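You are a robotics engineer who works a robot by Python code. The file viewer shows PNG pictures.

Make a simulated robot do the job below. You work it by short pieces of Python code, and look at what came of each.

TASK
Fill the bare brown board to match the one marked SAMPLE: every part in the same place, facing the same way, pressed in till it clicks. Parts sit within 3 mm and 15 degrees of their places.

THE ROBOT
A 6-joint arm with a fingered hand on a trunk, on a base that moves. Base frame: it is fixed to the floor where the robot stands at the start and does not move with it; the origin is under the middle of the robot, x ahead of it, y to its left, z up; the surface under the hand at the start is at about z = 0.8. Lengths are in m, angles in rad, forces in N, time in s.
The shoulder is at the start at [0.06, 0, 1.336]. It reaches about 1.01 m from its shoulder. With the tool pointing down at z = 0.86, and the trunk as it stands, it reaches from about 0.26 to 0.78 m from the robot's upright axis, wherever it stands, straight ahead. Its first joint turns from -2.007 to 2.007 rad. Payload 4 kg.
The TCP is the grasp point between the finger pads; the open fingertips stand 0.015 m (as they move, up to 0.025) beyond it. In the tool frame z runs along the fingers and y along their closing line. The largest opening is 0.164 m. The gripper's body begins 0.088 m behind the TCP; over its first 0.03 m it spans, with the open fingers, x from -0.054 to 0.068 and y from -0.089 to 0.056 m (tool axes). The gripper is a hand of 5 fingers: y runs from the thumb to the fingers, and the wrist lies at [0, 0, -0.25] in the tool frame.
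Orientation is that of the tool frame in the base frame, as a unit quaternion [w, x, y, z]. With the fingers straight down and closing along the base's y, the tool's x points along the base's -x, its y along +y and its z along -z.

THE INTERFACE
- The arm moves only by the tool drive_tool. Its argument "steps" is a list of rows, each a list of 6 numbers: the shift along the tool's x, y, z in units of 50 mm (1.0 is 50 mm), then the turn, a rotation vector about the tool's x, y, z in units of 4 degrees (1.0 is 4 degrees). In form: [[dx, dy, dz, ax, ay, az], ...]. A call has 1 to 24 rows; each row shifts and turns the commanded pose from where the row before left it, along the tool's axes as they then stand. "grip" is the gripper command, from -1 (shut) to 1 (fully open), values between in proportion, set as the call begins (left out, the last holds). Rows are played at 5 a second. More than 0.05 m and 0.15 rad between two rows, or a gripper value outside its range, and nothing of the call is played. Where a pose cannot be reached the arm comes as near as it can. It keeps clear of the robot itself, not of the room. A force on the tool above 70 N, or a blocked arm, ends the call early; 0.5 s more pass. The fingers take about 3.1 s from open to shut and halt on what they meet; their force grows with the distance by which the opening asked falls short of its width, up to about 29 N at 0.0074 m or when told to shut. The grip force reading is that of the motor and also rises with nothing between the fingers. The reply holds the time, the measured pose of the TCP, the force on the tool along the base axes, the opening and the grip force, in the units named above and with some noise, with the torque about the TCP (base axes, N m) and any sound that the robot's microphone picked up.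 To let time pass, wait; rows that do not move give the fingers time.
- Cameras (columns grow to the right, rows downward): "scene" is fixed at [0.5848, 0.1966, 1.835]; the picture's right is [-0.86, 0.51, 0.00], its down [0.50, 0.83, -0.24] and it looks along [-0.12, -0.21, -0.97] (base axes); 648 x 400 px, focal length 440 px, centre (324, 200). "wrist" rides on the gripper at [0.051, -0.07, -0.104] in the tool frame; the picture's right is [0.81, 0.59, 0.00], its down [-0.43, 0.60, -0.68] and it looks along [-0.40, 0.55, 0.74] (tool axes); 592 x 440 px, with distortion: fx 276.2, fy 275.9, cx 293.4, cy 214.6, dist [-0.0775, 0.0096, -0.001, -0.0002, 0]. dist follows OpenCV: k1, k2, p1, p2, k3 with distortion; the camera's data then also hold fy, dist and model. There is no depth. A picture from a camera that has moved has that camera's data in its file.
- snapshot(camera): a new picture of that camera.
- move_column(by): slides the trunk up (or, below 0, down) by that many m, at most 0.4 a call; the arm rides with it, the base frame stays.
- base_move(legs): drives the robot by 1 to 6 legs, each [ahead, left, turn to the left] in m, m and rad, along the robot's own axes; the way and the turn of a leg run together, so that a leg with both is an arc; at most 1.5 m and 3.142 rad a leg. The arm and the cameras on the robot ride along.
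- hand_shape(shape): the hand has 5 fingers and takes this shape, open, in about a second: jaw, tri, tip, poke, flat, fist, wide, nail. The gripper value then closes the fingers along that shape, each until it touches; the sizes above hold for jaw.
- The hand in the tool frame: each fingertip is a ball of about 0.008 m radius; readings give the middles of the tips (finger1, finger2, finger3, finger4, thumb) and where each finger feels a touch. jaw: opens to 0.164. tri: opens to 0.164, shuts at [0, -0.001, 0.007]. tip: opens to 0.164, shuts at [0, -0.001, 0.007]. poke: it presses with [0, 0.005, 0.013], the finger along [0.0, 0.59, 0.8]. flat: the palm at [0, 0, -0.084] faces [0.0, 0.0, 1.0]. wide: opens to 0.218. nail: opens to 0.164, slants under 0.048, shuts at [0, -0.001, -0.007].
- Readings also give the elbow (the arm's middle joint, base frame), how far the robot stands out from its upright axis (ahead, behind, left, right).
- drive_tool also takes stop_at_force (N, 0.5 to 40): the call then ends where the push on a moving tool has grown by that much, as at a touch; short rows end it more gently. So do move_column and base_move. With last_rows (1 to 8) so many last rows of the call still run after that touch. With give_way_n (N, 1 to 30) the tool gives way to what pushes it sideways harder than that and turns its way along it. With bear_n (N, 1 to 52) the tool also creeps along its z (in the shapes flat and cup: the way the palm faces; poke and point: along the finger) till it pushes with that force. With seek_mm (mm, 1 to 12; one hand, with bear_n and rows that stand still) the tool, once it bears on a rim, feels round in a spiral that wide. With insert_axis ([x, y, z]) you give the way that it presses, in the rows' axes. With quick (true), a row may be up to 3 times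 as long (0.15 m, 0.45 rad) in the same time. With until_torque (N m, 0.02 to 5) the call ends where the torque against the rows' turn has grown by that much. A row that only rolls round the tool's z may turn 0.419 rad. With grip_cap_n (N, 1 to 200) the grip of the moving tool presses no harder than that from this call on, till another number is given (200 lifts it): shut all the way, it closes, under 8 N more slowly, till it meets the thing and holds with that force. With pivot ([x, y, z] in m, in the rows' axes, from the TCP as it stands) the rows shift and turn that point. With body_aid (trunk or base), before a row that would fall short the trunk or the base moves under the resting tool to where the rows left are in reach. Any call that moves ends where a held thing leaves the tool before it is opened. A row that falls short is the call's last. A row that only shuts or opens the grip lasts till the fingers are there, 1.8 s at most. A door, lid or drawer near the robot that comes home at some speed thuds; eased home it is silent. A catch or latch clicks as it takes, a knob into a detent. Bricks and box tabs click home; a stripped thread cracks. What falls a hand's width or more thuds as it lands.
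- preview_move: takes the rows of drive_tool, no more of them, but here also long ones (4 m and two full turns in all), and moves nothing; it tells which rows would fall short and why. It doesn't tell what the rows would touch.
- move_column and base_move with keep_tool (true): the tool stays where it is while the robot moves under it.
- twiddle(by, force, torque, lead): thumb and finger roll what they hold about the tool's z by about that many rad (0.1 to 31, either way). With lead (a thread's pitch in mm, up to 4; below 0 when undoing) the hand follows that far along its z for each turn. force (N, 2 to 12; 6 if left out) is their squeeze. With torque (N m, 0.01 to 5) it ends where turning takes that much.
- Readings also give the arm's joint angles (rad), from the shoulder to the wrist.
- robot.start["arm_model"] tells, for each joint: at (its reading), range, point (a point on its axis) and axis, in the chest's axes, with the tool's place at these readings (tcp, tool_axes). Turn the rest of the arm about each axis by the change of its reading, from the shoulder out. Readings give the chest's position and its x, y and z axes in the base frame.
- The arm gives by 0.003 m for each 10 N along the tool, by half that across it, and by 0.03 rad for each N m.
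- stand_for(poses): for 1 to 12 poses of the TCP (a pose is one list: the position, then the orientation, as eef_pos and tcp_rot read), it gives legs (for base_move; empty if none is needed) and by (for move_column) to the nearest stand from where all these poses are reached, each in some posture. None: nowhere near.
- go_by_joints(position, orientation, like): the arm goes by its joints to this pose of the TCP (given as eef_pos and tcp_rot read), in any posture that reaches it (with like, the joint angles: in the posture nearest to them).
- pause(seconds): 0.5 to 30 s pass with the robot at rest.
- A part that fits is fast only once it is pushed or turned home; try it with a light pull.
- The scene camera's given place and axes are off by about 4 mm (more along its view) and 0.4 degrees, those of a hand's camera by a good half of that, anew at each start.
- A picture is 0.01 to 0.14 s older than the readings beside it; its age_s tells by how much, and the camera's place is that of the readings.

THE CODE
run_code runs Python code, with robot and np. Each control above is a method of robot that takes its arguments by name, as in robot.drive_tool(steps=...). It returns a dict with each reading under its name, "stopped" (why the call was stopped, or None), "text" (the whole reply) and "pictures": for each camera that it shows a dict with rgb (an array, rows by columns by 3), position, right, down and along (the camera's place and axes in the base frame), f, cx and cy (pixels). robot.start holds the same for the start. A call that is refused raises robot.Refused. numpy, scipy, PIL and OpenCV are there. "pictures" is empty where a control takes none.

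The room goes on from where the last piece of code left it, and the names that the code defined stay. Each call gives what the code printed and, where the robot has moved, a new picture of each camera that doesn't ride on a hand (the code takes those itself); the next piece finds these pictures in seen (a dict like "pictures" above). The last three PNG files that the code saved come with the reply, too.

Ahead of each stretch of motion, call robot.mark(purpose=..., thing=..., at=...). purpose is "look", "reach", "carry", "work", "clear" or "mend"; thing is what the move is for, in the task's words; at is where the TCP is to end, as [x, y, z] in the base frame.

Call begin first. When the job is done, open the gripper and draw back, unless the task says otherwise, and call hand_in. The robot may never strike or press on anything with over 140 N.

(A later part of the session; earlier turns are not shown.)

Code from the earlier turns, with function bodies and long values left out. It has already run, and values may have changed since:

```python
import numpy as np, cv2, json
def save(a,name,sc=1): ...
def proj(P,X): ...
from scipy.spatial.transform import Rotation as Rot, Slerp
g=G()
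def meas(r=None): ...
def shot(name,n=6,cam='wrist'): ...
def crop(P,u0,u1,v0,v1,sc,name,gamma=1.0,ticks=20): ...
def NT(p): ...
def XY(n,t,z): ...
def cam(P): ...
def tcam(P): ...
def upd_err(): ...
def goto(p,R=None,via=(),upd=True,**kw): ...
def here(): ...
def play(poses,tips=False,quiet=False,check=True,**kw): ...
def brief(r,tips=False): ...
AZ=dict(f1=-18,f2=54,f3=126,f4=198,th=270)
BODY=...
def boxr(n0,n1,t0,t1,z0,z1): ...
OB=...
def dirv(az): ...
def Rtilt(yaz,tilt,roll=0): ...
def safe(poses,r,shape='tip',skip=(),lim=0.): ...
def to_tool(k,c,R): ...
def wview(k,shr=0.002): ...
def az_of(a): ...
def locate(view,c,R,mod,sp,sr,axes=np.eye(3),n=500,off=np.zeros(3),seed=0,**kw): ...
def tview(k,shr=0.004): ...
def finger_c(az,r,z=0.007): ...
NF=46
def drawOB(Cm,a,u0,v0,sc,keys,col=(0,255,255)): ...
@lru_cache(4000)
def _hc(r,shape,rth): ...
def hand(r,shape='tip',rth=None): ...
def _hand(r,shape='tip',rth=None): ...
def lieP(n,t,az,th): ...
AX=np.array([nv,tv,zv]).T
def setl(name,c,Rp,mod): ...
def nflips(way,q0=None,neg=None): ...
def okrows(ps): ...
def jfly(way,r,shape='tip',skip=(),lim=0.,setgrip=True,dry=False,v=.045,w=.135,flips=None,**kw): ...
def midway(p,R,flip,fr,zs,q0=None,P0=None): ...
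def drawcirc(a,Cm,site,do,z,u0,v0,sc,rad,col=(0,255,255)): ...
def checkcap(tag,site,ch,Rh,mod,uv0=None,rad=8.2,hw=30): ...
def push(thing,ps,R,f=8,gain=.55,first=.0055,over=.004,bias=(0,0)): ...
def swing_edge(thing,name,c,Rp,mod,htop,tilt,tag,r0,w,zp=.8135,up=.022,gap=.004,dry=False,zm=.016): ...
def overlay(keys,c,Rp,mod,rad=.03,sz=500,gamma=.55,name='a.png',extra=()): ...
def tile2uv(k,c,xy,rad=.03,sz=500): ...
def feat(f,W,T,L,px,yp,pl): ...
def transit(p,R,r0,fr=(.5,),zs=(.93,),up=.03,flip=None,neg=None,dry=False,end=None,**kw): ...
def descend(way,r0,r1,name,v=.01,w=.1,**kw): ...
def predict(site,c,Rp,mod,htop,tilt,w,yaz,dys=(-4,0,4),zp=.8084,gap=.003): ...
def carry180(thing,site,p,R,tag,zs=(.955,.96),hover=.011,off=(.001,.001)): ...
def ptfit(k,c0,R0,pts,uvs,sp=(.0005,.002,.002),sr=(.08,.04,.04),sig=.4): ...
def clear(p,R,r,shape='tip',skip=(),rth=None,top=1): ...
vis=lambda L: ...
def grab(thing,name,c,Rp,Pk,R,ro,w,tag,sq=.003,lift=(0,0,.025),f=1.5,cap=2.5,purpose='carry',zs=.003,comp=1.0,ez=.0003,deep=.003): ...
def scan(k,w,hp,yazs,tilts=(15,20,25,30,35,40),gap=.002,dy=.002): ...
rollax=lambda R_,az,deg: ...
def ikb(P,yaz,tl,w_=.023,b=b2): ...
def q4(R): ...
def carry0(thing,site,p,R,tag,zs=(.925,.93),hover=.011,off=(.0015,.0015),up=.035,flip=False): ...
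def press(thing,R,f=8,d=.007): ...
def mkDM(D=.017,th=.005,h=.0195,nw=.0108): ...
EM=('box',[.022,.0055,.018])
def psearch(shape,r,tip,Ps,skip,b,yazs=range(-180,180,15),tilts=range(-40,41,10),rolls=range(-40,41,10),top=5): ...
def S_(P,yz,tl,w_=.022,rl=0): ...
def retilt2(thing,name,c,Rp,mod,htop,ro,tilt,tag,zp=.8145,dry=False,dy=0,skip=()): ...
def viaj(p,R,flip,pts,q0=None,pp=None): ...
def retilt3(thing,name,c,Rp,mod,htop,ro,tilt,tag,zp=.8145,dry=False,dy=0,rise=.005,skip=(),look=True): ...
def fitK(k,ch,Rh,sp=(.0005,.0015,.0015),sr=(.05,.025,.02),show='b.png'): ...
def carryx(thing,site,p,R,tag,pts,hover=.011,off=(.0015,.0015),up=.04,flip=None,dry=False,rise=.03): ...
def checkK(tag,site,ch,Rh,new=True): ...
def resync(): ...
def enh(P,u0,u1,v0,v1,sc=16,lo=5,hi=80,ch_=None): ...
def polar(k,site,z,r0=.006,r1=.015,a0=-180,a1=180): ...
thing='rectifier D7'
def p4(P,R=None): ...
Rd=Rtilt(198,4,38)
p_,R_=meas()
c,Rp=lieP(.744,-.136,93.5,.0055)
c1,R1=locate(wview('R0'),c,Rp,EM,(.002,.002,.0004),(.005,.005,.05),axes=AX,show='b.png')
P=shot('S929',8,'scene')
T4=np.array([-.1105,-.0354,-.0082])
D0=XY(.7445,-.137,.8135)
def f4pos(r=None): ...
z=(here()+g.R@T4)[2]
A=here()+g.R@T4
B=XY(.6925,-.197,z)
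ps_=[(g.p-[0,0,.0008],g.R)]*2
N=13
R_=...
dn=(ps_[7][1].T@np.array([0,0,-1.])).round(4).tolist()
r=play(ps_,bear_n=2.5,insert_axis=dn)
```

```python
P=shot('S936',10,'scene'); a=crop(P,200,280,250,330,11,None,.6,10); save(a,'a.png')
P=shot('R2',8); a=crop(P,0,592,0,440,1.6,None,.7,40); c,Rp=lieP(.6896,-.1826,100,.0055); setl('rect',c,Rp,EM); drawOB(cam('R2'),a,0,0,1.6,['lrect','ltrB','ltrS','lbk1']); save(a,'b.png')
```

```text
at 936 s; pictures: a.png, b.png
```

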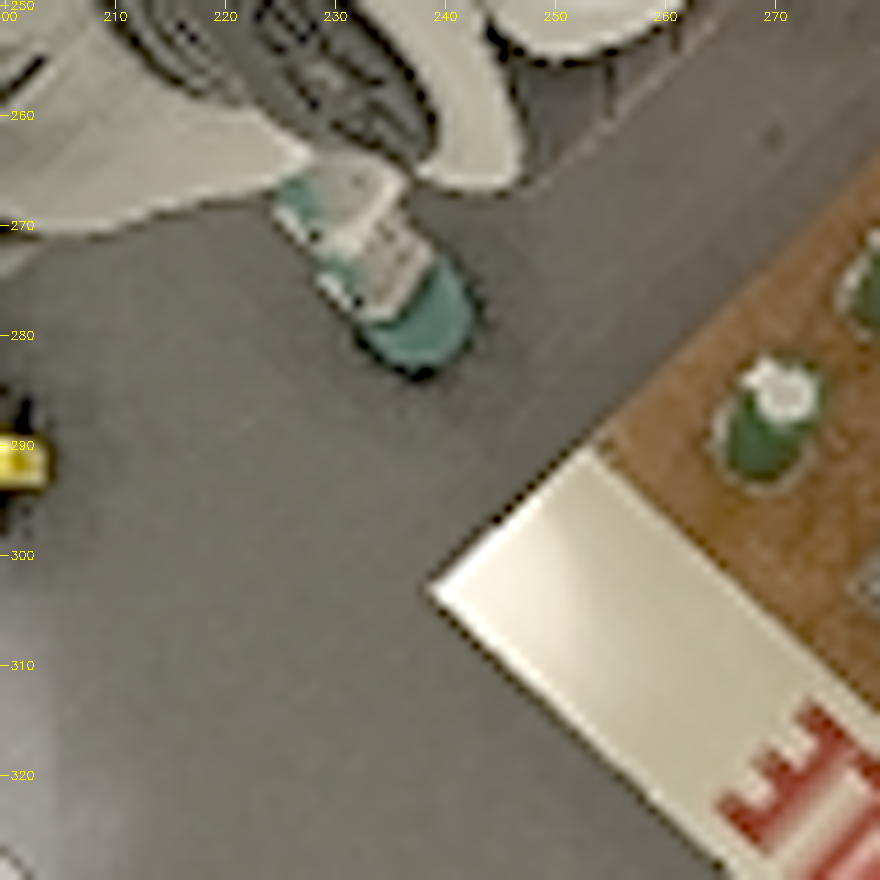

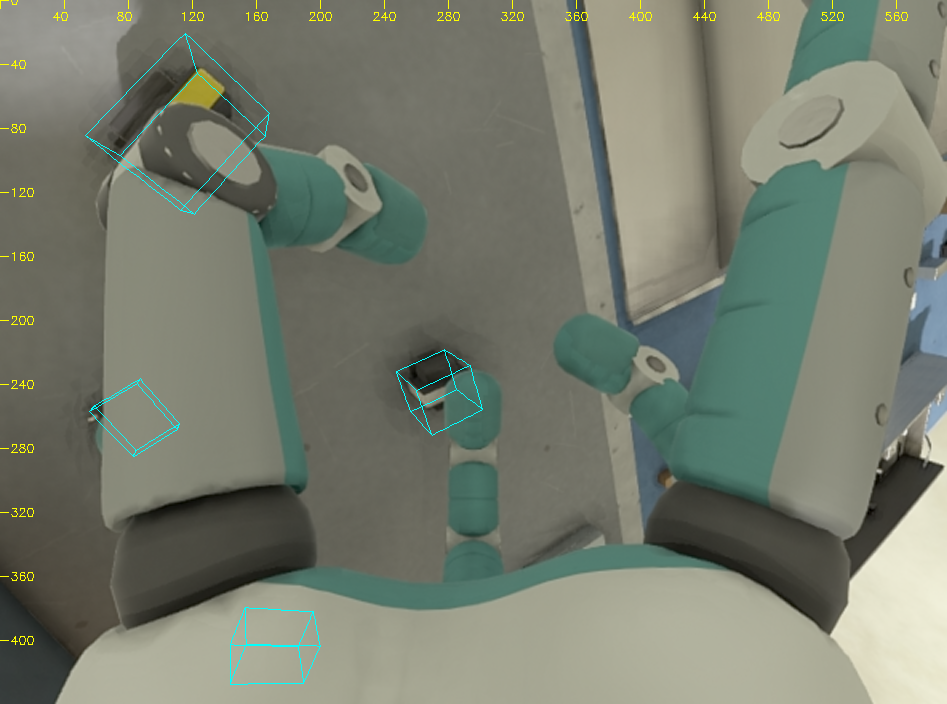

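```python
a=crop(g.pics['R2'],40,100,230,300,12,None,.55,10); drawOB(cam('R2'),a,40,230,12,['lrect'])
for s in(-1,1):
    X=np.array([c+Rp@np.array([s*.00735,0,-.009-d]) for d in(0,.004)]); cv2.polylines(a,[((proj(cam('R2'),X)-[40,230]+.5)*12).astype(np.int32)],False,(255,0,0),1)
save(a,'a.png')
```

```text
at 936 s; pictures: a.png
```

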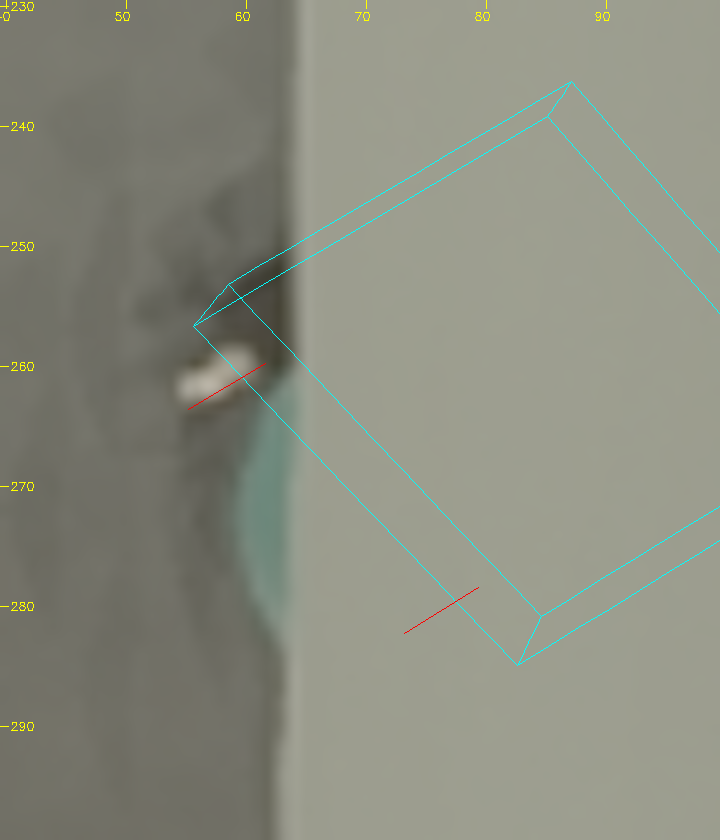

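```python
resync(); Rn=Rtilt(103,0); pn=XY(.69,-.195,.8165)
robot.mark(purpose='reach',thing=thing,at=list(pn))
r=goto(here()+[0,0,.007],g.R,v=.0015,hold=1); print(NT(f4pos()))
c,Rp=lieP(.69,-.194,102,.0055); setl('rect',c,Rp,EM)
for dz in(.03,.04,.05): print(clear(pn+[0,0,dz],Rn,.035,top=2))
way,fl=viaj(pn+[0,0,.045],Rn,False,[(.08,XY(.68,-.29,.905)),(.5,XY(.675,-.245,.905))])
way+=[(pn+XY(0,-.008,.06),Rn),(pn+[0,0,.035],Rn)]; fl+=[False,False]
ps_=jfly(way,.035,flips=fl,setgrip=False,lim=3,dry=True,v=.03); print(g.Qr.round(2)[::3])
```

```text
t 937.7 ntz [ 0.7004 -0.2964  0.8742] err [ 1.1 -1.1 -0.5] deg [-0.6 -0.4  0.4] F [0.7, 0.7, 0.0] w 0.0535 gf 0.0 stop 
[ 0.6901 -0.1928  0.8156]
[(3.5, 'sample', 'f3'), (11.5, 'wall', 'f4')]
[(1.6, 'sample', 'f3'), (11.5, 'wall', 'f4')]
[(-2.4, 'sample', 'f3'), (11.5, 'wall', 'f4')]
clearance 1.7 ('sample', 'f3') 16 / 17
Traceback (most recent call last):
  File "code463", line 8, in <module>
    ps_=jfly(way,.035,flips=fl,setgrip=False,lim=3,dry=True,v=.03); print(g.Qr.round(2)[::3])
  File "code188", line 2, in jfly
    ps=jpath(way,v,w,flips); Qr=g.Qr.copy(); safe(ps,r,shape,skip,lim)
                                             ~~~~^^^^^^^^^^^^^^^^^^^^^
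  File "code39", line 9, in safe
    if c[0][0]<lim: raise RuntimeError('too close')
                    ^^^^^^^^^^^^^^^^^^^^^^^^^^^^^^^
RuntimeError: too close
at 938 s; pictures: scene
```

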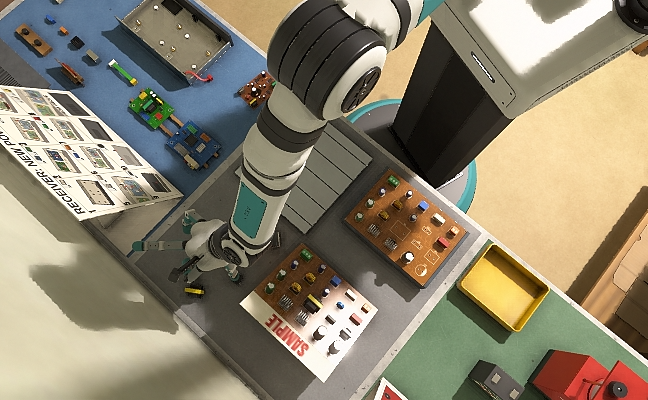

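```python
import re
_handp=_hand
def _hand(r,shape='tip',rth=None):
    if shape!='nail': return _handp(r,shape,rth)
    z=np.interp(r,[.032,.045],[-.007,.007]); rs=np.interp(r,[.03,.035,.045],[.1145,.1157,.119]); zs=np.interp(r,[.03,.035,.045],[-.0073,-.0082,-.0108])
    F=[finger_c(-18,rs,zs),finger_c(54,r,z),finger_c(126,r,z),finger_c(198,rs,zs),finger_c(270,rth or r,z)]
    return np.vstack(F+[BODY]),sum([[k]*NF for k in AZ],[])+['body']*len(BODY)
_hc.cache_clear()
Hs,nm=hand(.035,'nail'); a=crop(g.pics['R2'],150,470,80,380,3,None,.7,20); Cm=tcam('R2')
for h_ in Hs[:5*NF]:
    d=(h_[:3]-Cm['position'])@Cm['along']
    if d>.05:
        uv=(proj(Cm,h_[:3])-[150,80]+.5)*3; cv2.circle(a,tuple(uv.astype(int).tolist()),int(276*h_[3]/d*3),(255,255,0),1)
save(a,'a.png')
ns=np.arange(.67,.711,.01)
for yz in(85,93.5,103,112,120):
    print('yaz',yz,'      ',' '.join('%11.2f'%x for x in ns))
    for t_ in np.arange(-.18,-.271,-.01):
        row=[]
        for n_ in ns:
            c_=clear(XY(n_,t_,.802),Rtilt(yz,0),.027,'nail',skip=('lrect','table')); row.append('%3.0f %4s/%-2s'%(c_[0],c_[1][-4:],c_[2][:2]))
        print('%.2f'%t_,'         ',' '.join(row))
```

```text
yaz 85               0.67        0.68        0.69        0.70        0.71
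-0.18           -14 ltrB/f4 -10 ltrB/f4 -10 and2/f2 -10 and2/f2 -10 and2/f2
-0.19           -20 ltrB/f4 -15 ltrB/f4 -11 ltrB/f4  -5 ltrB/f4   0 and2/f2
-0.20           -21 ltrB/f4 -18 ltrB/f4 -15 ltrB/f4  -8 ltrB/f4  -2 ltrB/f4
-0.21           -16 ltrB/f4 -16 ltrB/f4 -12 ltrB/f4  -8 ltrB/f4  -4 ltrB/f4
-0.22            -9 ltrB/f4 -12 ltrB/f4  -8 ltrB/f4  -7 ltrB/f4  -1 ltrB/f4
-0.23            -8 ltrS/th  -5 ltrB/f4  -3 ltrB/f4  -0 ltrB/f4   4 ltrB/f4
-0.24            -9 ltrS/th   1 ltrS/th   3 ltrB/f4   7 ltrB/f4   5 wall/f4
-0.25            -9 ltrS/th   1 ltrS/th  11 ltrS/th  15 ltrB/f3   5 wall/f4
-0.26            -7 ltrS/th   1 ltrS/th  11 ltrS/th   8 ltrB/f3   1 ltrB/f3
-0.27            -6 ltrS/th   3 ltrS/th  10 ltrB/f3   2 ltrB/f3  -5 ltrB/f3
yaz 93.5               0.67        0.68        0.69        0.70        0.71
-0.18            -4 and2/f2  -4 and2/f2  -4 and2/f2  -4 and2/f2  -4 and2/f2
-0.19            -9 ltrB/f4  -7 ltrB/f4  -3 ltrB/f4   3 ltrB/f4  -1 wall/f4
-0.20           -14 ltrB/f4 -13 ltrB/f4  -8 ltrB/f4  -0 ltrB/f4  -1 wall/f4
-0.21           -17 ltrB/f4 -15 ltrB/f4 -10 ltrB/f4  -4 ltrB/f4  -1 wall/f4
-0.22           -19 ltrB/f4 -15 ltrB/f4 -10 ltrB/f4  -8 ltrB/f4  -1 ltrB/f4
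-0.23           -12 ltrB/f4 -15 ltrB/f4 -10 ltrB/f4  -6 ltrB/f4  -1 wall/f4
-0.24            -6 ltrB/f4  -8 ltrB/f4  -4 ltrB/f4  -0 ltrB/f4  -1 wall/f4
-0.25            -2 ltrS/th  -0 ltrB/f4   2 ltrB/f4   7 ltrB/f4  -1 wall/f4
-0.26            -2 ltrS/th   8 ltrS/th  10 ltrB/f4   9 wall/f4  -1 wall/f4
-0.27            -2 ltrS/th   8 ltrS/th  18 ltrS/th   9 wall/f4  -1 wall/f4
yaz 103               0.67        0.68        0.69        0.70        0.71
-0.18            -8 and2/f3  -1 and2/f3  -0 mple/bo  -2 mple/bo  -4 wall/f4
-0.19            -4 and2/f3   3 and2/f3   9 mple/bo   6 wall/f4  -4 wall/f4
-0.20            -3 ltrB/f4  -2 ltrB/f4   1 ltrB/f4   6 wall/f4  -4 wall/f4
-0.21           -10 ltrB/f4  -8 ltrB/f4  -2 ltrB/f4   3 ltrB/f4  -4 wall/f4
-0.22           -16 ltrB/f4 -12 ltrB/f4  -8 ltrB/f4  -0 ltrB/f4  -4 wall/f4
-0.23           -17 ltrB/f4 -15 ltrB/f4  -9 ltrB/f4  -4 ltrB/f4  -4 wall/f4
-0.24           -18 ltrB/f4 -15 ltrB/f4  -8 ltrB/f4  -2 ltrB/f4  -4 wall/f4
-0.25           -11 ltrB/f4 -10 ltrB/f4  -8 ltrB/f4  -3 ltrB/f4  -4 wall/f4
-0.26            -4 ltrB/f4  -4 ltrB/f4  -0 ltrB/f4   4 ltrB/f4  -4 wall/f4
-0.27             2 ltrS/th   4 ltrB/f4   7 ltrB/f4   6 wall/f4  -4 wall/f4
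yaz 112               0.67        0.68        0.69        0.70        0.71
-0.18           -16 and2/f3 -10 and2/f3  -3 mple/bo  -2 mple/bo  -4 wall/f4
-0.19            -6 and2/f3  -6 and2/f3   2 and2/f3   6 wall/f4  -4 wall/f4
-0.20             4 and2/f3   4 and2/f3   6 and2/f3   6 wall/f4  -4 wall/f4
-0.21             4 ltrB/f4   3 ltrB/f4   4 ltrB/f4   6 wall/f4  -4 wall/f4
-0.22            -5 ltrB/f4  -6 ltrB/f4  -1 ltrB/f4   6 ltrS/f1  -4 wall/f4
-0.23           -12 ltrB/f4  -9 ltrB/f4  -4 ltrB/f4   2 ltrB/f4  -4 wall/f4
-0.24           -17 ltrB/f4 -14 ltrB/f4  -8 ltrB/f4  -1 ltrB/f4  -4 wall/f4
-0.25           -18 ltrB/f4 -14 ltrB/f4  -9 ltrB/f4  -6 ltrB/f4  -4 wall/f4
-0.26           -15 ltrB/f4 -15 ltrB/f4 -10 ltrB/f4  -6 ltrB/f4  -4 wall/f4
-0.27            -8 ltrB/f4  -8 ltrB/f4  -4 ltrB/f4   1 ltrB/f4  -4 wall/f4
yaz 120               0.67        0.68        0.69        0.70        0.71
-0.18           -18 and2/f3 -18 and2/f3  -9 and2/f3  -4 mple/bo  -3 mple/bo
-0.19            -8 and2/f3  -8 and2/f3  -8 and2/f3   2 and2/f3  -2 wall/f4
-0.20             2 and2/f3   2 and2/f3   2 and2/f3  -0 ltrS/f1  -4 ltrS/f1
-0.21            12 and2/f3  12 and2/f3   6 ltrS/f1  -2 ltrS/f1  -8 ltrS/f1
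-0.22             8 ltrB/f4   6 ltrB/f4   5 ltrB/f4  -2 ltrS/f1  -8 ltrS/f1
-0.23            -2 ltrB/f4  -3 ltrB/f4  -1 ltrB/f4  -2 ltrS/f1  -4 ltrS/f1
-0.24            -9 ltrB/f4  -8 ltrB/f4  -4 ltrB/f4   2 ltrB/f4  -2 wall/f4
-0.25           -16 ltrB/f4 -13 ltrB/f4  -8 ltrB/f4  -1 ltrB/f4  -2 wall/f4
-0.26           -18 ltrB/f4 -15 ltrB/f4  -9 ltrB/f4  -5 ltrB/f4  -2 wall/f4
-0.27           -19 ltrB/f4 -15 ltrB/f4 -11 ltrB/f4  -7 ltrB/f4  -2 wall/f4
at 938 s; pictures: a.png
```

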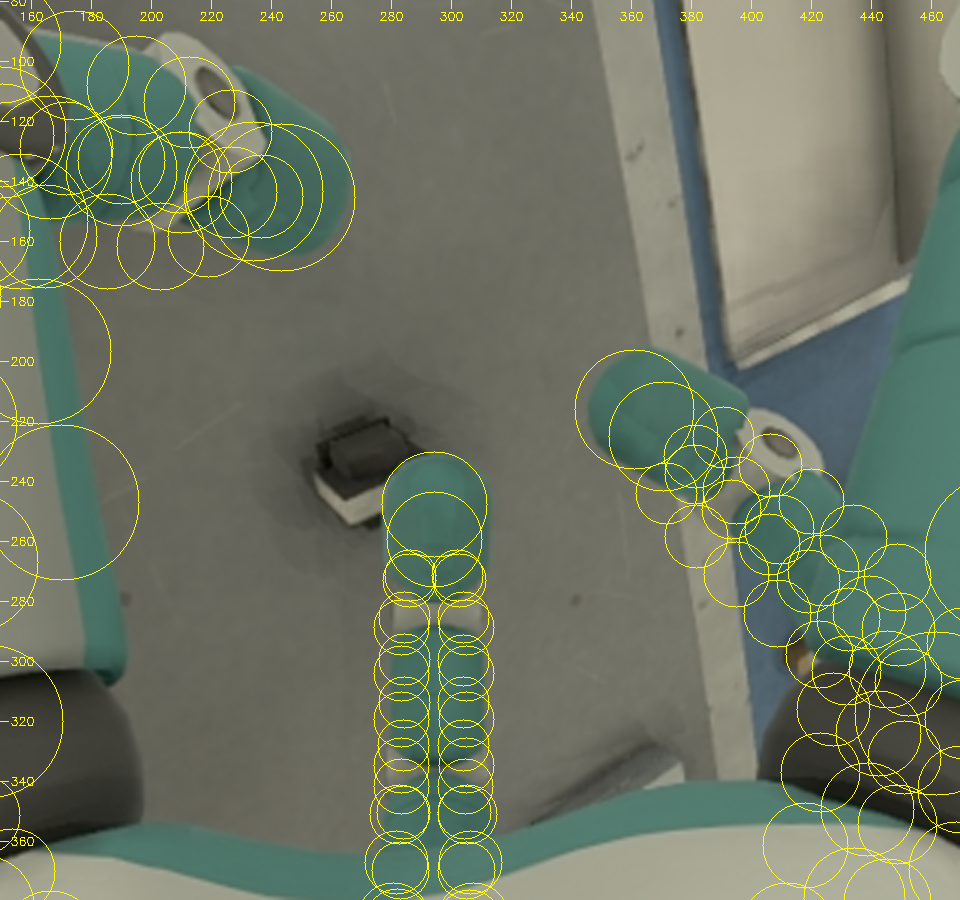

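```python
for yz,n_,t0 in((105,.691,-.193),(110,.693,-.195),(92,.691,-.266)):
    print('yaz',yz,n_,t0,' t offsets 0,-4,-8,-12,-18,-25')
    for dz in(0,.01,.02,.03,.04,.05,.06,.08,.1):
        print('%.2f'%dz,' '.join('%3.0f %4s/%-2s'%(c_[0],c_[1][-4:],c_[2][:2]) for c_ in[clear(XY(n_,t0-d,.802+dz),Rtilt(yz,0),.028,'nail',skip=('lrect','table')) for d in(0,.004,.008,.012,.018,.025)]))
A=XY(.69,-.193,.8135); B=XY(.691,-.266,.8135)
print([clear(A+(B-A)*s-Rtilt(208-10*s,4,38)@np.array([-.118,-.039,-.016]),Rtilt(208-10*s,4,38),.035,'nail',skip=('lrect','table')) for s in np.linspace(0,1,8)])
```

```text
yaz 105 0.691 -0.193  t offsets 0,-4,-8,-12,-18,-25
0.00   9 ltrB/f4   6 ltrB/f4   3 ltrB/f4   1 ltrB/f4  -1 ltrB/f4  -4 ltrB/f4
0.01  10 mple/f3   9 ltrB/f4   7 ltrB/f4   6 ltrB/f4   3 ltrB/f4   0 ltrB/f4
0.02   6 mple/f3  10 mple/f3  12 ltrB/f4  10 ltrB/f4   8 ltrB/f4   6 ltrB/f4
0.03   3 mple/f3   6 mple/f3   9 mple/f3  13 mple/f3  15 ltrB/f4  12 ltrB/f4
0.04  -1 mple/f3   3 mple/f3   5 mple/f3   8 mple/f3  14 mple/f3  15 wall/f4
0.05  -6 mple/f3  -2 mple/f3   2 mple/f3   6 mple/f3  11 mple/f3  15 wall/f4
0.06  -4 mple/f3  -4 mple/f3  -3 mple/f3   1 mple/f3   7 mple/f3  14 mple/f3
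0.08   0 mple/f3   3 mple/f3   6 mple/f3   9 mple/f3  13 mple/f3  15 wall/f4
0.10  15 wall/f4  15 wall/f4  15 wall/f4  15 wall/f4  15 wall/f4  15 wall/f4
yaz 110 0.693 -0.195  t offsets 0,-4,-8,-12,-18,-25
0.00   8 and2/f3  10 and2/f3   8 ltrB/f4   5 ltrB/f4   2 ltrB/f4  -0 ltrB/f4
0.01   8 and2/f3  10 and2/f3  12 and2/f3  10 ltrB/f4   7 ltrB/f4   5 ltrB/f4
0.02   6 mple/f3  10 and2/f3  12 and2/f3  13 wall/f4  12 ltrB/f4  10 ltrB/f4
0.03   2 mple/f3   5 mple/f3   9 mple/f3  13 wall/f4  13 wall/f4  13 wall/f4
0.04   0 mple/f3   2 mple/f3   5 mple/f3   8 mple/f3  13 wall/f4  13 wall/f4
0.05  -5 mple/f3  -1 mple/f3   3 mple/f3   6 mple/f3  10 mple/f3  13 wall/f4
0.06  -5 mple/f3  -5 mple/f3  -3 mple/f3   1 mple/f3   7 mple/f3  13 wall/f4
0.08   2 mple/f3   4 mple/f3   7 mple/f3  11 mple/f3  13 wall/f4  13 wall/f4
0.10  13 wall/f4  13 wall/f4  13 wall/f4  13 wall/f4  13 wall/f4  13 wall/f4
yaz 92 0.691 -0.266  t offsets 0,-4,-8,-12,-18,-25
0.00  18 ltrS/th  16 ltrB/f3  14 ltrB/f3  13 ltrB/f3  10 ltrS/f2   5 ltrS/f2
0.01  18 ltrS/th  18 ltrB/f3  17 ltrB/f3  16 ltrB/f3  10 ltrS/f2   5 ltrS/f2
0.02  18 ltrS/th  18 ltrS/th  18 ltrS/th  16 ltrS/f2  11 ltrS/f2   5 ltrS/f2
0.03  19 wall/f4  19 wall/f4  19 wall/f4  19 ltrS/f2  14 ltrS/f2   9 ltrS/f2
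0.04  19 wall/f4  19 wall/f4  19 wall/f4  19 wall/f4  19 wall/f4  16 ltrS/f2
0.05  19 wall/f4  19 wall/f4  19 wall/f4  19 wall/f4  19 wall/f4  19 wall/f4
0.06  19 wall/f4  19 wall/f4  19 wall/f4  19 wall/f4  19 wall/f4  19 wall/f4
0.08  19 wall/f4  19 wall/f4  19 wall/f4  19 wall/f4  19 wall/f4  19 wall/f4
0.10  19 wall/f4  19 wall/f4  19 wall/f4  19 wall/f4  19 wall/f4  19 wall/f4
[(22.2, 'ltrS', 'f3'), (22.5, 'ltrS', 'f3'), (21.8, 'card', 'f1'), (9.7, 'card', 'f1'), (-2.2, 'card', 'f1'), (-14.0, 'card', 'f1'), (-25.8, 'card', 'f1'), (-37.4, 'card', 'f1')]
at 938 s; pictures: none, as the robot has not moved
```

```python
Rn=Rtilt(105,0); pn=XY(.691,-.193,.802); robot.mark(purpose='reach',thing=thing,at=list(pn))
h1=pn+XY(0,-.03,.065); h2=pn+XY(0,-.014,.03)
way,fl=viaj(h1,Rn,False,[(.06,XY(.68,-.29,.90)),(.5,XY(.675,-.255,.895))])
way+=[(h1,Rn),(h2,Rn)]; fl+=[False,False]
g.r0=.035
try: r=jfly(way,.028,shape='nail',flips=fl,lim=5,v=.025)
finally: g.r0=None
print(r['fingertips'],r['joint angles'])
P=shot('R3',8); a=crop(P,180,460,100,330,3.6,None,.7,20); drawOB(cam('R3'),a,180,100,3.6,['lrect','ltrB','ltrS','lbk1']); save(a,'a.png')
```

```text
clearance 11.5 ('lrect', 'f4') 0 / 18
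t 941.8 ntz [ 0.6887 -0.2085  0.8316] err [-1.7 -2.1 -0.4] deg [-0.5 -0.2  0.3] F [0.9, 0.6, -0.3] w 0.0399 gf 0.0 stop 
[[0.1128, -0.0373, -0.0106], [0.0161, 0.0222, -0.0074], [-0.0172, 0.0232, -0.0078], [-0.1135, -0.0355, -0.0113], [-0.0001, -0.0279, -0.007]] [-0.195, 1.559, 0.0, 0.937, -0.017, 0.642, -1.939]
at 942 s; pictures: scene, a.png
```

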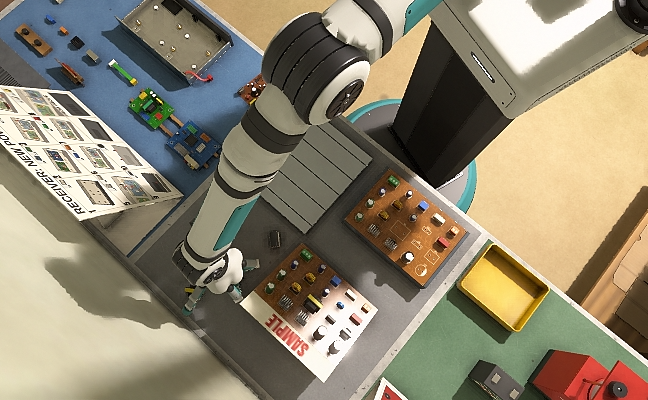

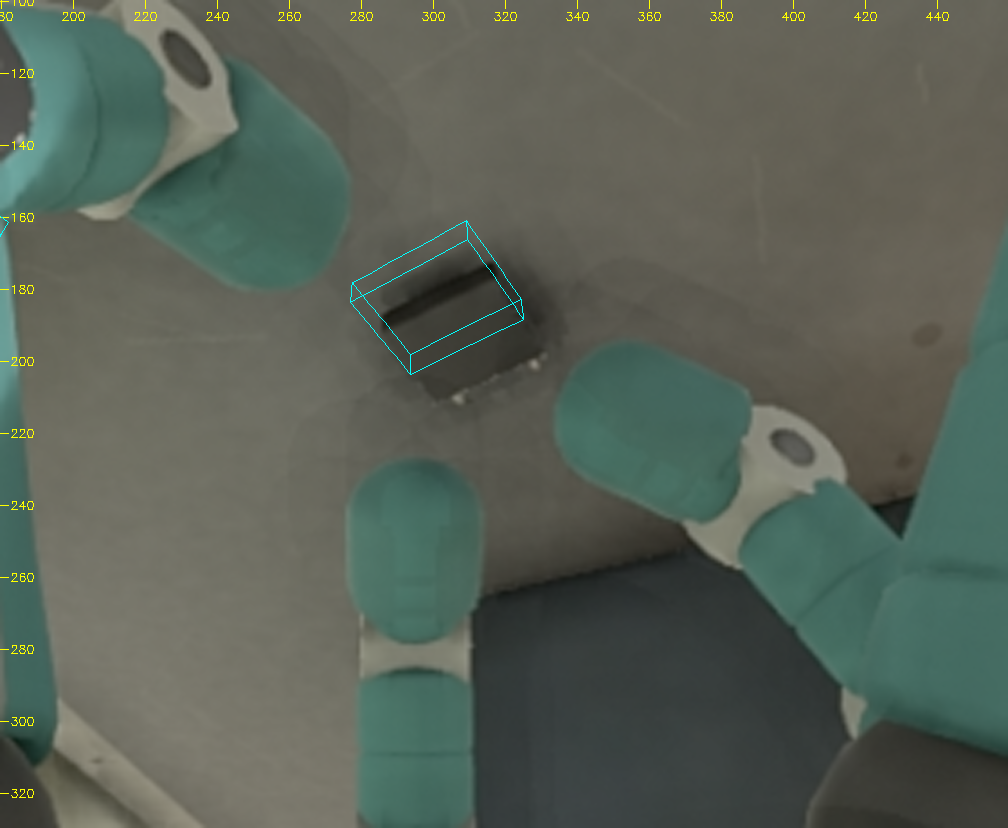

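```python
c,Rp=lieP(.689,-.184,100,.0055)
c,Rp=locate(wview('R3'),c,Rp,EM,(.002,.002,.0004),(.005,.005,.06),axes=AX,show='b.png'); az=az_of(-Rp[:,2]); print(NT(c),az); setl('rect',c,Rp,EM)
a=crop(g.pics['R3'],0,592,0,440,1.7,None,.7,40); drawOB(cam('R3'),a,0,0,1.7,['lrect','ltrB','stand2','stand','sample']); save(a,'a.png')
for yz in(95,100,105,110):
    for dy in(0,-.002,-.004):
        print(yz,dy,[clear(np.r_[c[:2],.802]+dirv(yz)*dy,Rtilt(yz,0),r_,'nail',skip=('lrect','table'),top=2) for r_ in(.022,.028)])
```

```text
coarse [-0.4 -1.9 -0.1] [ 0.  -0.1 -1. ] 18.7
fit d [ 0.1  0.6 -0.8] rot [-0.  -0.   0.6] sd [0.2 0.4 0.6] [0.3 0.3 0.5] n 87 rms 0.51 dims [22.   5.5 18. ]
[ 0.6887 -0.1853  0.8019] 99.6163082579289
95 0 [[(0.7, 'ltrB', 'f4'), (2.8, 'sample', 'body')], [(0.7, 'ltrB', 'f4'), (1.7, 'stand2', 'f2')]]
95 -0.002 [[(-0.7, 'ltrB', 'f4'), (4.6, 'sample', 'body')], [(-0.7, 'ltrB', 'f4'), (3.7, 'stand2', 'f2')]]
95 -0.004 [[(-1.7, 'ltrB', 'f4'), (6.5, 'sample', 'body')], [(-1.7, 'ltrB', 'f4'), (5.7, 'stand2', 'f2')]]
100 0 [[(3.9, 'sample', 'body'), (8.6, 'ltrB', 'f4')], [(3.9, 'sample', 'body'), (5.8, 'stand2', 'f2')]]
100 -0.002 [[(5.6, 'sample', 'body'), (7.0, 'ltrB', 'f4')], [(5.6, 'sample', 'body'), (7.0, 'ltrB', 'f4')]]
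100 -0.004 [[(5.3, 'ltrB', 'f4'), (7.4, 'sample', 'body')], [(5.3, 'ltrB', 'f4'), (7.4, 'sample', 'body')]]
105 0 [[(4.3, 'sample', 'body'), (6.8, 'stand2', 'f3')], [(4.3, 'sample', 'body'), (6.9, 'stand2', 'f3')]]
105 -0.002 [[(6.2, 'sample', 'body'), (8.0, 'stand2', 'f3')], [(6.2, 'sample', 'body'), (8.0, 'stand2', 'f3')]]
105 -0.004 [[(8.1, 'sample', 'body'), (9.3, 'stand2', 'f3')], [(8.1, 'sample', 'body'), (9.2, 'stand2', 'f3')]]
110 0 [[(1.2, 'stand2', 'f3'), (3.1, 'sample', 'body')], [(1.2, 'stand2', 'f3'), (3.1, 'sample', 'body')]]
110 -0.002 [[(2.7, 'stand2', 'f3'), (5.0, 'sample', 'body')], [(2.4, 'stand2', 'f3'), (5.0, 'sample', 'body')]]
110 -0.004 [[(3.5, 'stand2', 'f3'), (6.9, 'sample', 'body')], [(3.5, 'stand2', 'f3'), (6.9, 'sample', 'body')]]
at 942 s; pictures: b.png, a.png
```

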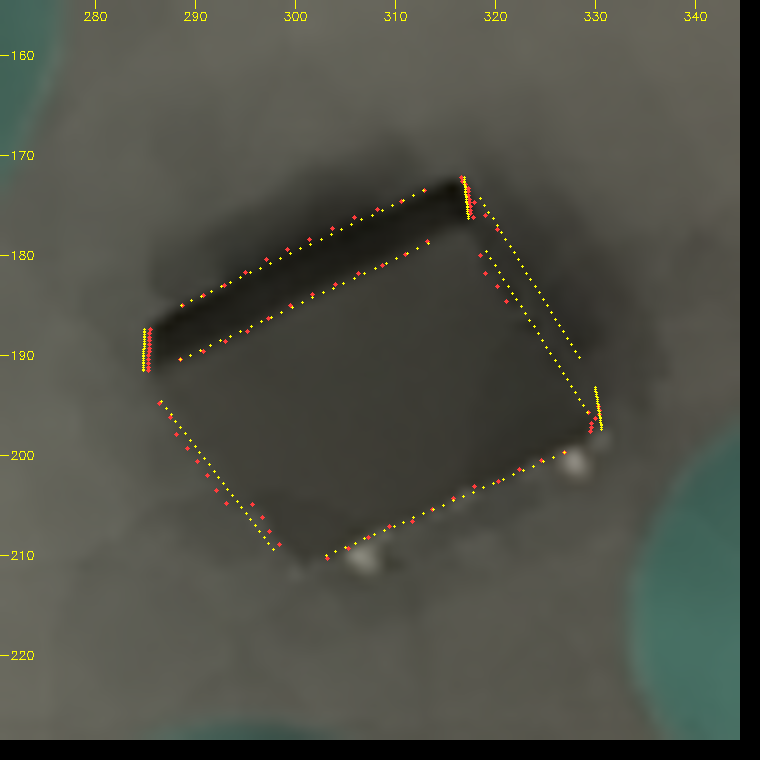

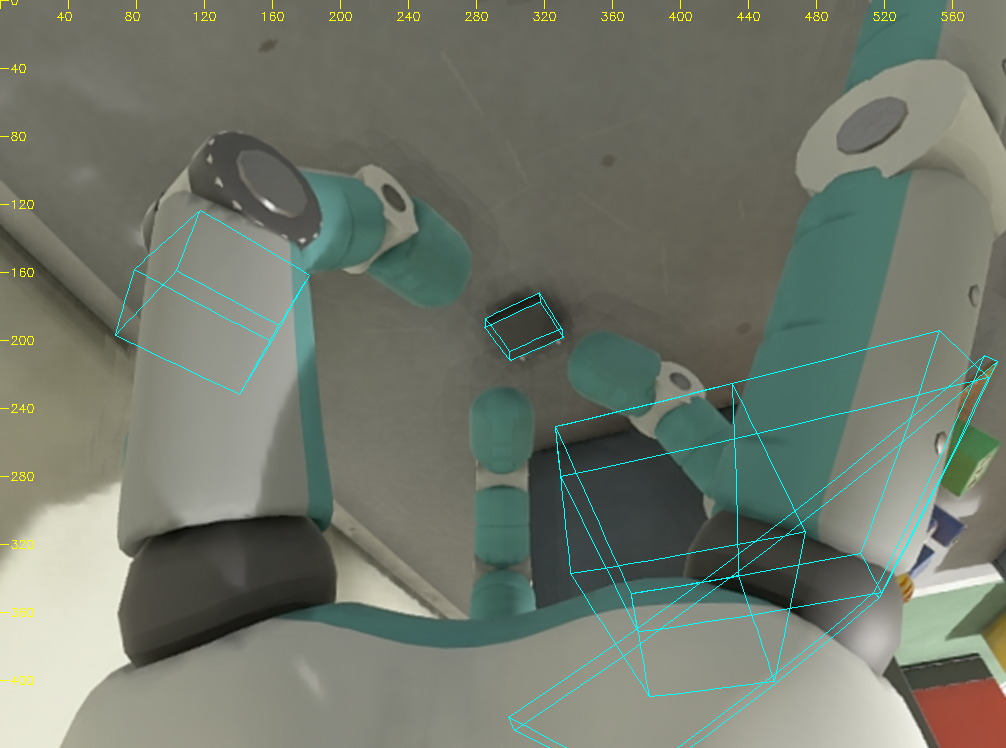

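```python
OB['stand2']=boxr(.6154,.713,-.1188,.0932,.793,.8633)
Rn=Rtilt(102.5,0); pn=np.r_[c[:2],.802]+dirv(102.5)*(-.0035)
resync(); Rn0=g.R
way=[(pn+XY(0,-.007,.018),Rn),(pn+XY(0,-.001,.010),Rn),(pn+[0,0,.007],Rn)]
for p_,R_ in way: print(clear(p_,R_,.028,'nail',skip=('table',),top=3))
robot.mark(purpose='reach',thing=thing,at=list(pn))
r=goto(way[-1][0],Rn,via=way[:-1],v=.006,stop_at_force=3,hold=1)
P=shot('R4',6); a=crop(P,220,420,110,290,5,None,.7,20); drawOB(cam('R4'),a,220,110,5,['lrect']); save(a,'a.png')
print(to_tool('R4',c,Rp)[0]*1e3)
```

```text
[(1.6, 'stand2', 'f3'), (9.8, 'ltrB', 'f4'), (9.9, 'sample', 'f3')]
[(-4.0, 'stand2', 'f3'), (7.7, 'sample', 'f3'), (7.9, 'lrect', 'f2')]
[(-4.2, 'stand2', 'f3'), (6.1, 'lrect', 'f2'), (8.2, 'sample', 'f3')]
t 943.8 ntz [ 0.6904 -0.1867  0.8092] err [0.3 2.2 0.2] deg [-0.1 -0.3 -0.1] F [-0.5, 0.3, -0.6] w 0.0399 gf 0.1 stop 
[1.4198 1.7683 7.3295]
at 944 s; pictures: scene, a.png
```

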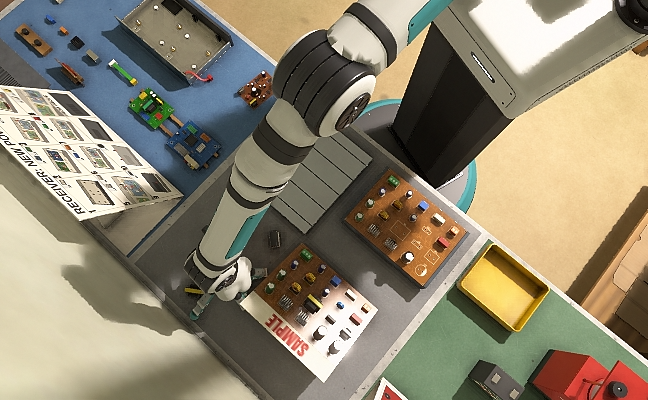

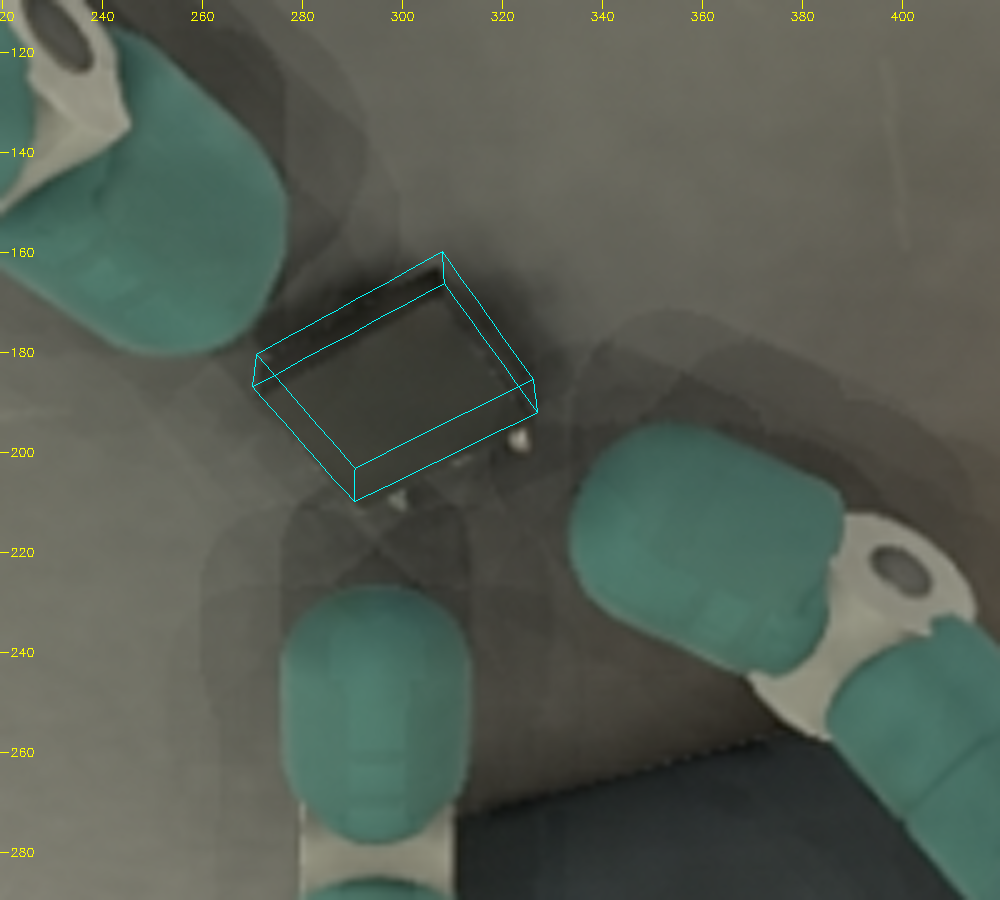

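```python
r=goto(here()+Rn[:,0]*.001-[0,0,.011],Rn,v=.002,stop_at_force=3,upd=False); g.R=Rn; print(r['fingertips'])
```

```text
t 945.9 ntz [ 0.6894 -0.1889  0.7998] err [-0.3 -2.4 -9.4] deg [-0.1 -0.3 -0.1] F [-0.3, 0.6, 1.6] w 0.041 gf 0.0 stop stopped in row 8: the force on the tool changed by as much a
    touch: [-, [0.0173, 0.023, 0.0008], -, -, [0.0006, -0.0283, 0.0003]]
[[0.1128, -0.0373, -0.0106], [0.017, 0.0234, -0.0088], [-0.0172, 0.0232, -0.0078], [-0.1135, -0.0355, -0.0113], [-0.0001, -0.0279, -0.007]]
at 946 s; pictures: scene
```

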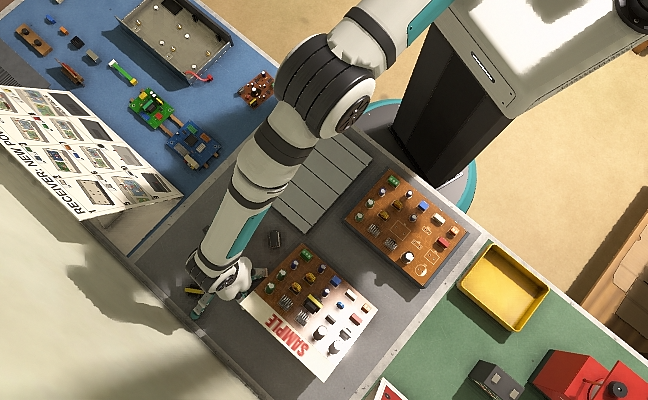

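```python
r=robot.drive_tool(steps=[[0]*6]*3,grip=-1,grip_cap_n=5,bear_n=3); g.last=r; resync(); g.R=Rn; brief(r,True)
P=shot('R5',6); a=crop(P,220,420,110,290,5,None,.7,20); save(a,'a.png')
```

```text
t 947.6 ntz [ 0.6905 -0.1885  0.8008] err [0. 0. 0.] deg [-0.1 -0.4 -0.1] F [0.0, -0.9, 3.9] w 0.0227 gf 4.9 stop 
    mean force: [-0.5, 0.59, 3.81]
    touch: [[0.1079, -0.0344, -0.0005], [0.0082, 0.0111, -0.0027], [-0.0083, 0.0106, -0.0025], [-0.1055, -0.0342, 0.0007], [-0.0003, -0.0114, -0.007]]
    tips [[0.107, -0.0354, -0.0061], [0.0108, 0.0151, -0.0091], [-0.011, 0.0156, -0.0081], [-0.1067, -0.0339, -0.0052], [-0.0005, -0.0169, -0.0086]] q [-0.223, 1.658, 0.0, 0.827, -0.005, 0.648, -1.871]
at 948 s; pictures: scene, a.png
```

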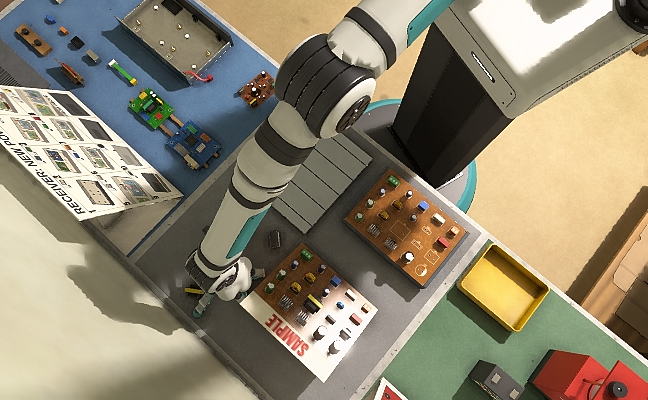

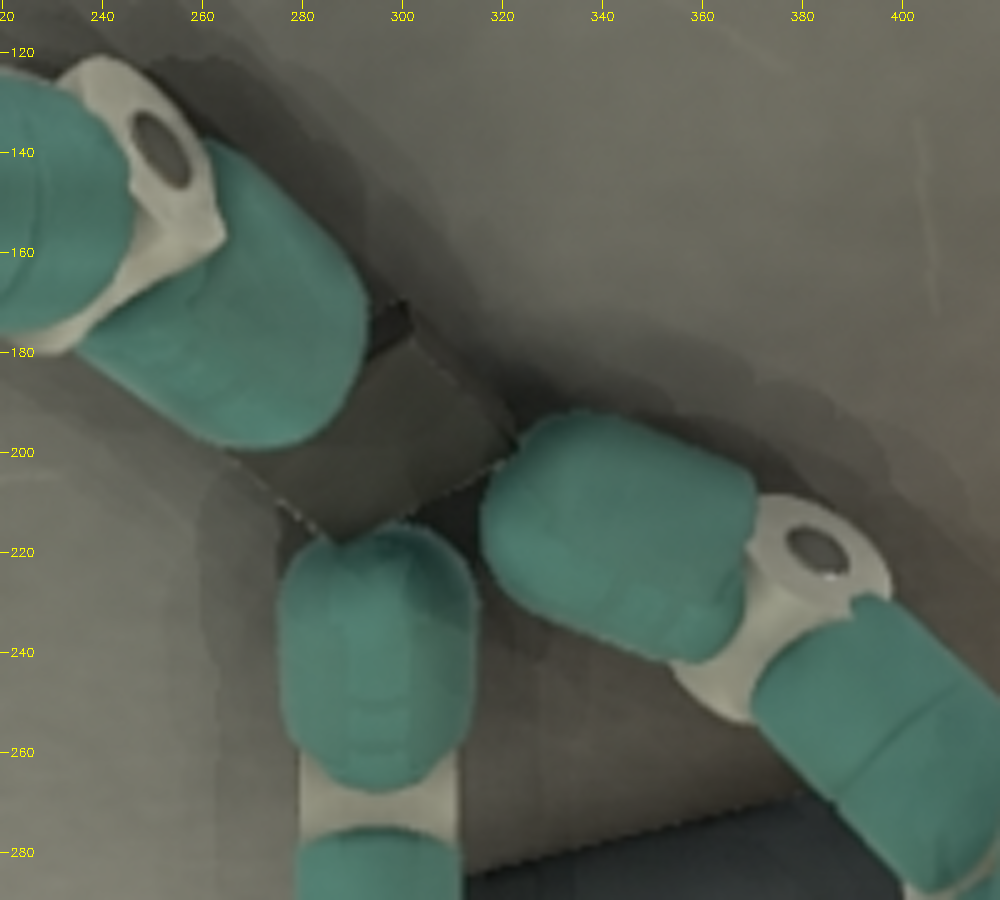

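```python
robot.mark(purpose='carry',thing=thing,at=list(XY(.222,-.353,.808)))
p0=here(); OB.pop('lrect',None)
ps_=[(p0+XY(0,-dt,dz),Rn) for dt,dz in((0,.008),(.002,.016),(.006,.024),(.012,.032),(.018,.04))]
r=play(ps_); print(r['fingertips'])
P=shot('R6',6); a=crop(P,220,420,110,290,5,None,.7,20); save(a,'a.png')
```

```text
t 949.1 ntz [ 0.6894 -0.2058  0.8399] err [-1.3  0.3 -0.9] deg [-0.  -0.4 -0.1] F [-0.3, 0.2, 0.4] w 0.0226 gf 4.8 stop 
    touch: [-, [0.0079, 0.0109, -0.0022], [-0.0076, 0.0118, -0.002], -, [0.0014, -0.0109, -0.0072]]
[[0.1028, -0.0329, -0.0019], [0.0108, 0.0151, -0.0091], [-0.011, 0.0156, -0.0081], [-0.1008, -0.0327, -0.0004], [-0.0005, -0.0169, -0.0086]]
at 949 s; pictures: scene, a.png
```

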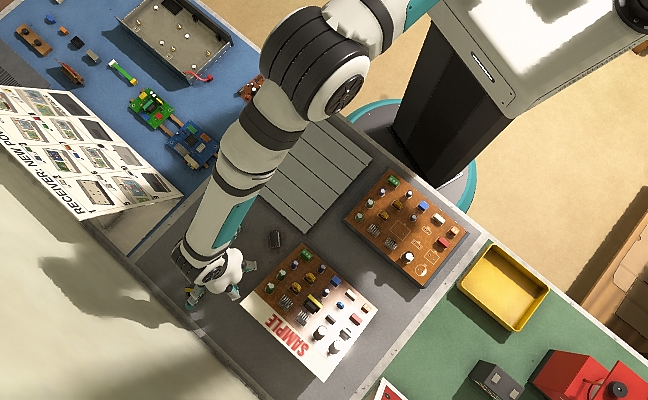

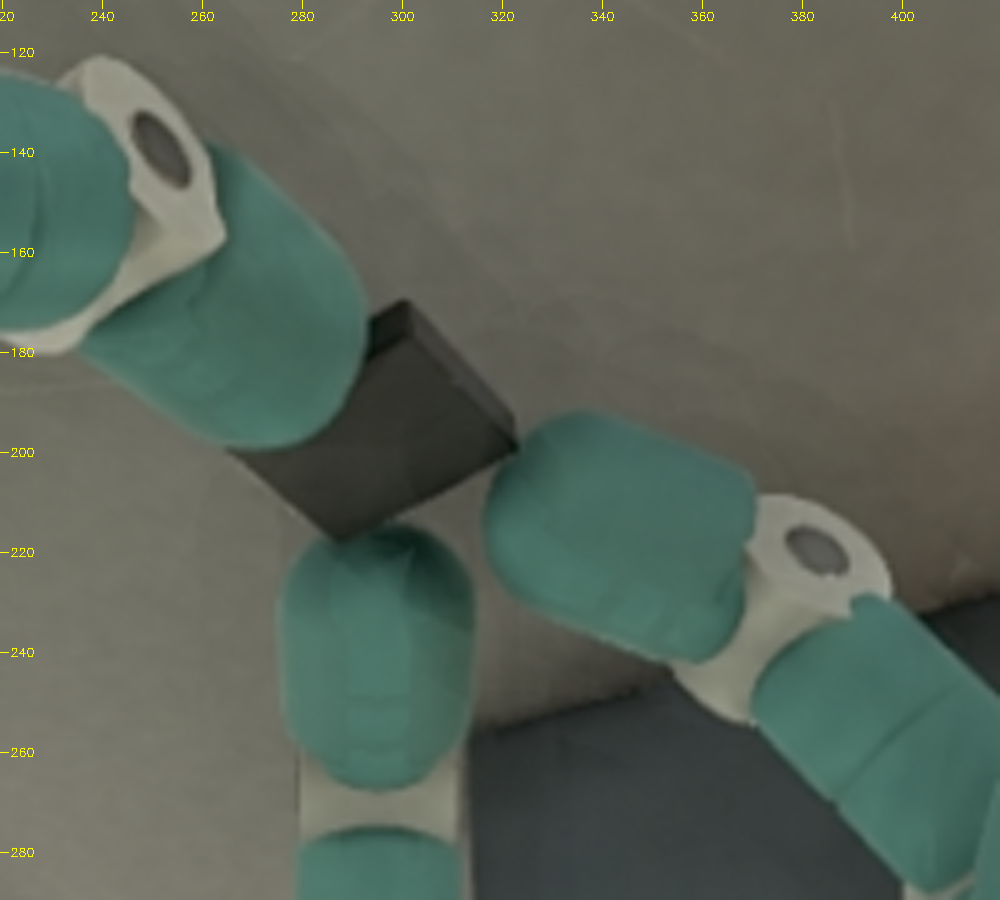

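```python
R0_=np.array([[-1,0,0],[0,0,-1],[0,-1,0.]]).T  # part x, y(up), z(top) in tool axes
R0_=np.array([np.cross([0,0,-1.],[0,-1.,0]),[0,0,-1.],[0,-1.,0]]).T
ch,Rh=locate(tview('R6',.002),np.array([0,-.001,-.003]),R0_,EM,(.0015,.0015,.001),(.1,.05,.05),show='b.png'); print(ch*1e3,np.degrees(Rot.from_matrix(Rh@R0_.T).as_rotvec()).round(1))
print(NT(OB['ldisc'][0]),az_of(-OB['ldisc'][1][:,2]))
Rl=Rtilt(0,0); pl=XY(.2225,-.353,.8088)-Rl@ch; print(NT(pl))
way=[(XY(.68,-.228,.872),Rtilt(100,0)),(XY(.57,-.26,.89),Rtilt(75,0)),(XY(.36,-.33,.87),Rtilt(25,0)),(pl+XY(.0,0,.04),Rl),(pl+XY(0,0,.022),Rl)]
ps_=jfly(way,.0185,shape='nail',flips=nflips(way),setgrip=False,lim=5,dry=True,v=.04); print(g.Qr.round(2)[::4])
```

```text
coarse [ 0.3 -0.1  0.8] [ 5.3 -0.1 -0.6] 24.0
fit d [-1.2  1.9  2.8] rot [-0.7 -0.1  0.3] sd [0.4 0.6 0.8] [1.3 0.9 0.4] n 57 rms 0.25 dims [22.   5.5 18. ]
[-0.8324  0.8228  0.5643] [ 4.6 -0.2 -0.3]
[ 0.2206 -0.353   0.803 ] -10.500000000000002
[ 0.2217 -0.3522  0.8094]
clearance 20.3 ('wall', 'f4') 0 / 17
every row is in reach
fingertips at the last pose, as now bent (base frame): [[0.255, -0.18, 0.831], [0.328, -0.252, 0.838], [0.335, -0.273, 0.837], [0.318, -0.373, 0.83], [0.301, -0.272, 0.838]] 17
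[[-0.18  1.5   0.    1.    0.    0.64 -1.91]
 [-0.07  1.22  0.    1.55  0.    0.37 -1.57]
 [ 0.11  1.15  0.    1.88  0.    0.11 -1.24]
 [ 0.37  1.17  0.    2.09  0.   -0.12 -1.01]
 [ 0.64  1.29  0.    2.14  0.   -0.29 -0.95]]
at 949 s; pictures: scene, b.png
```

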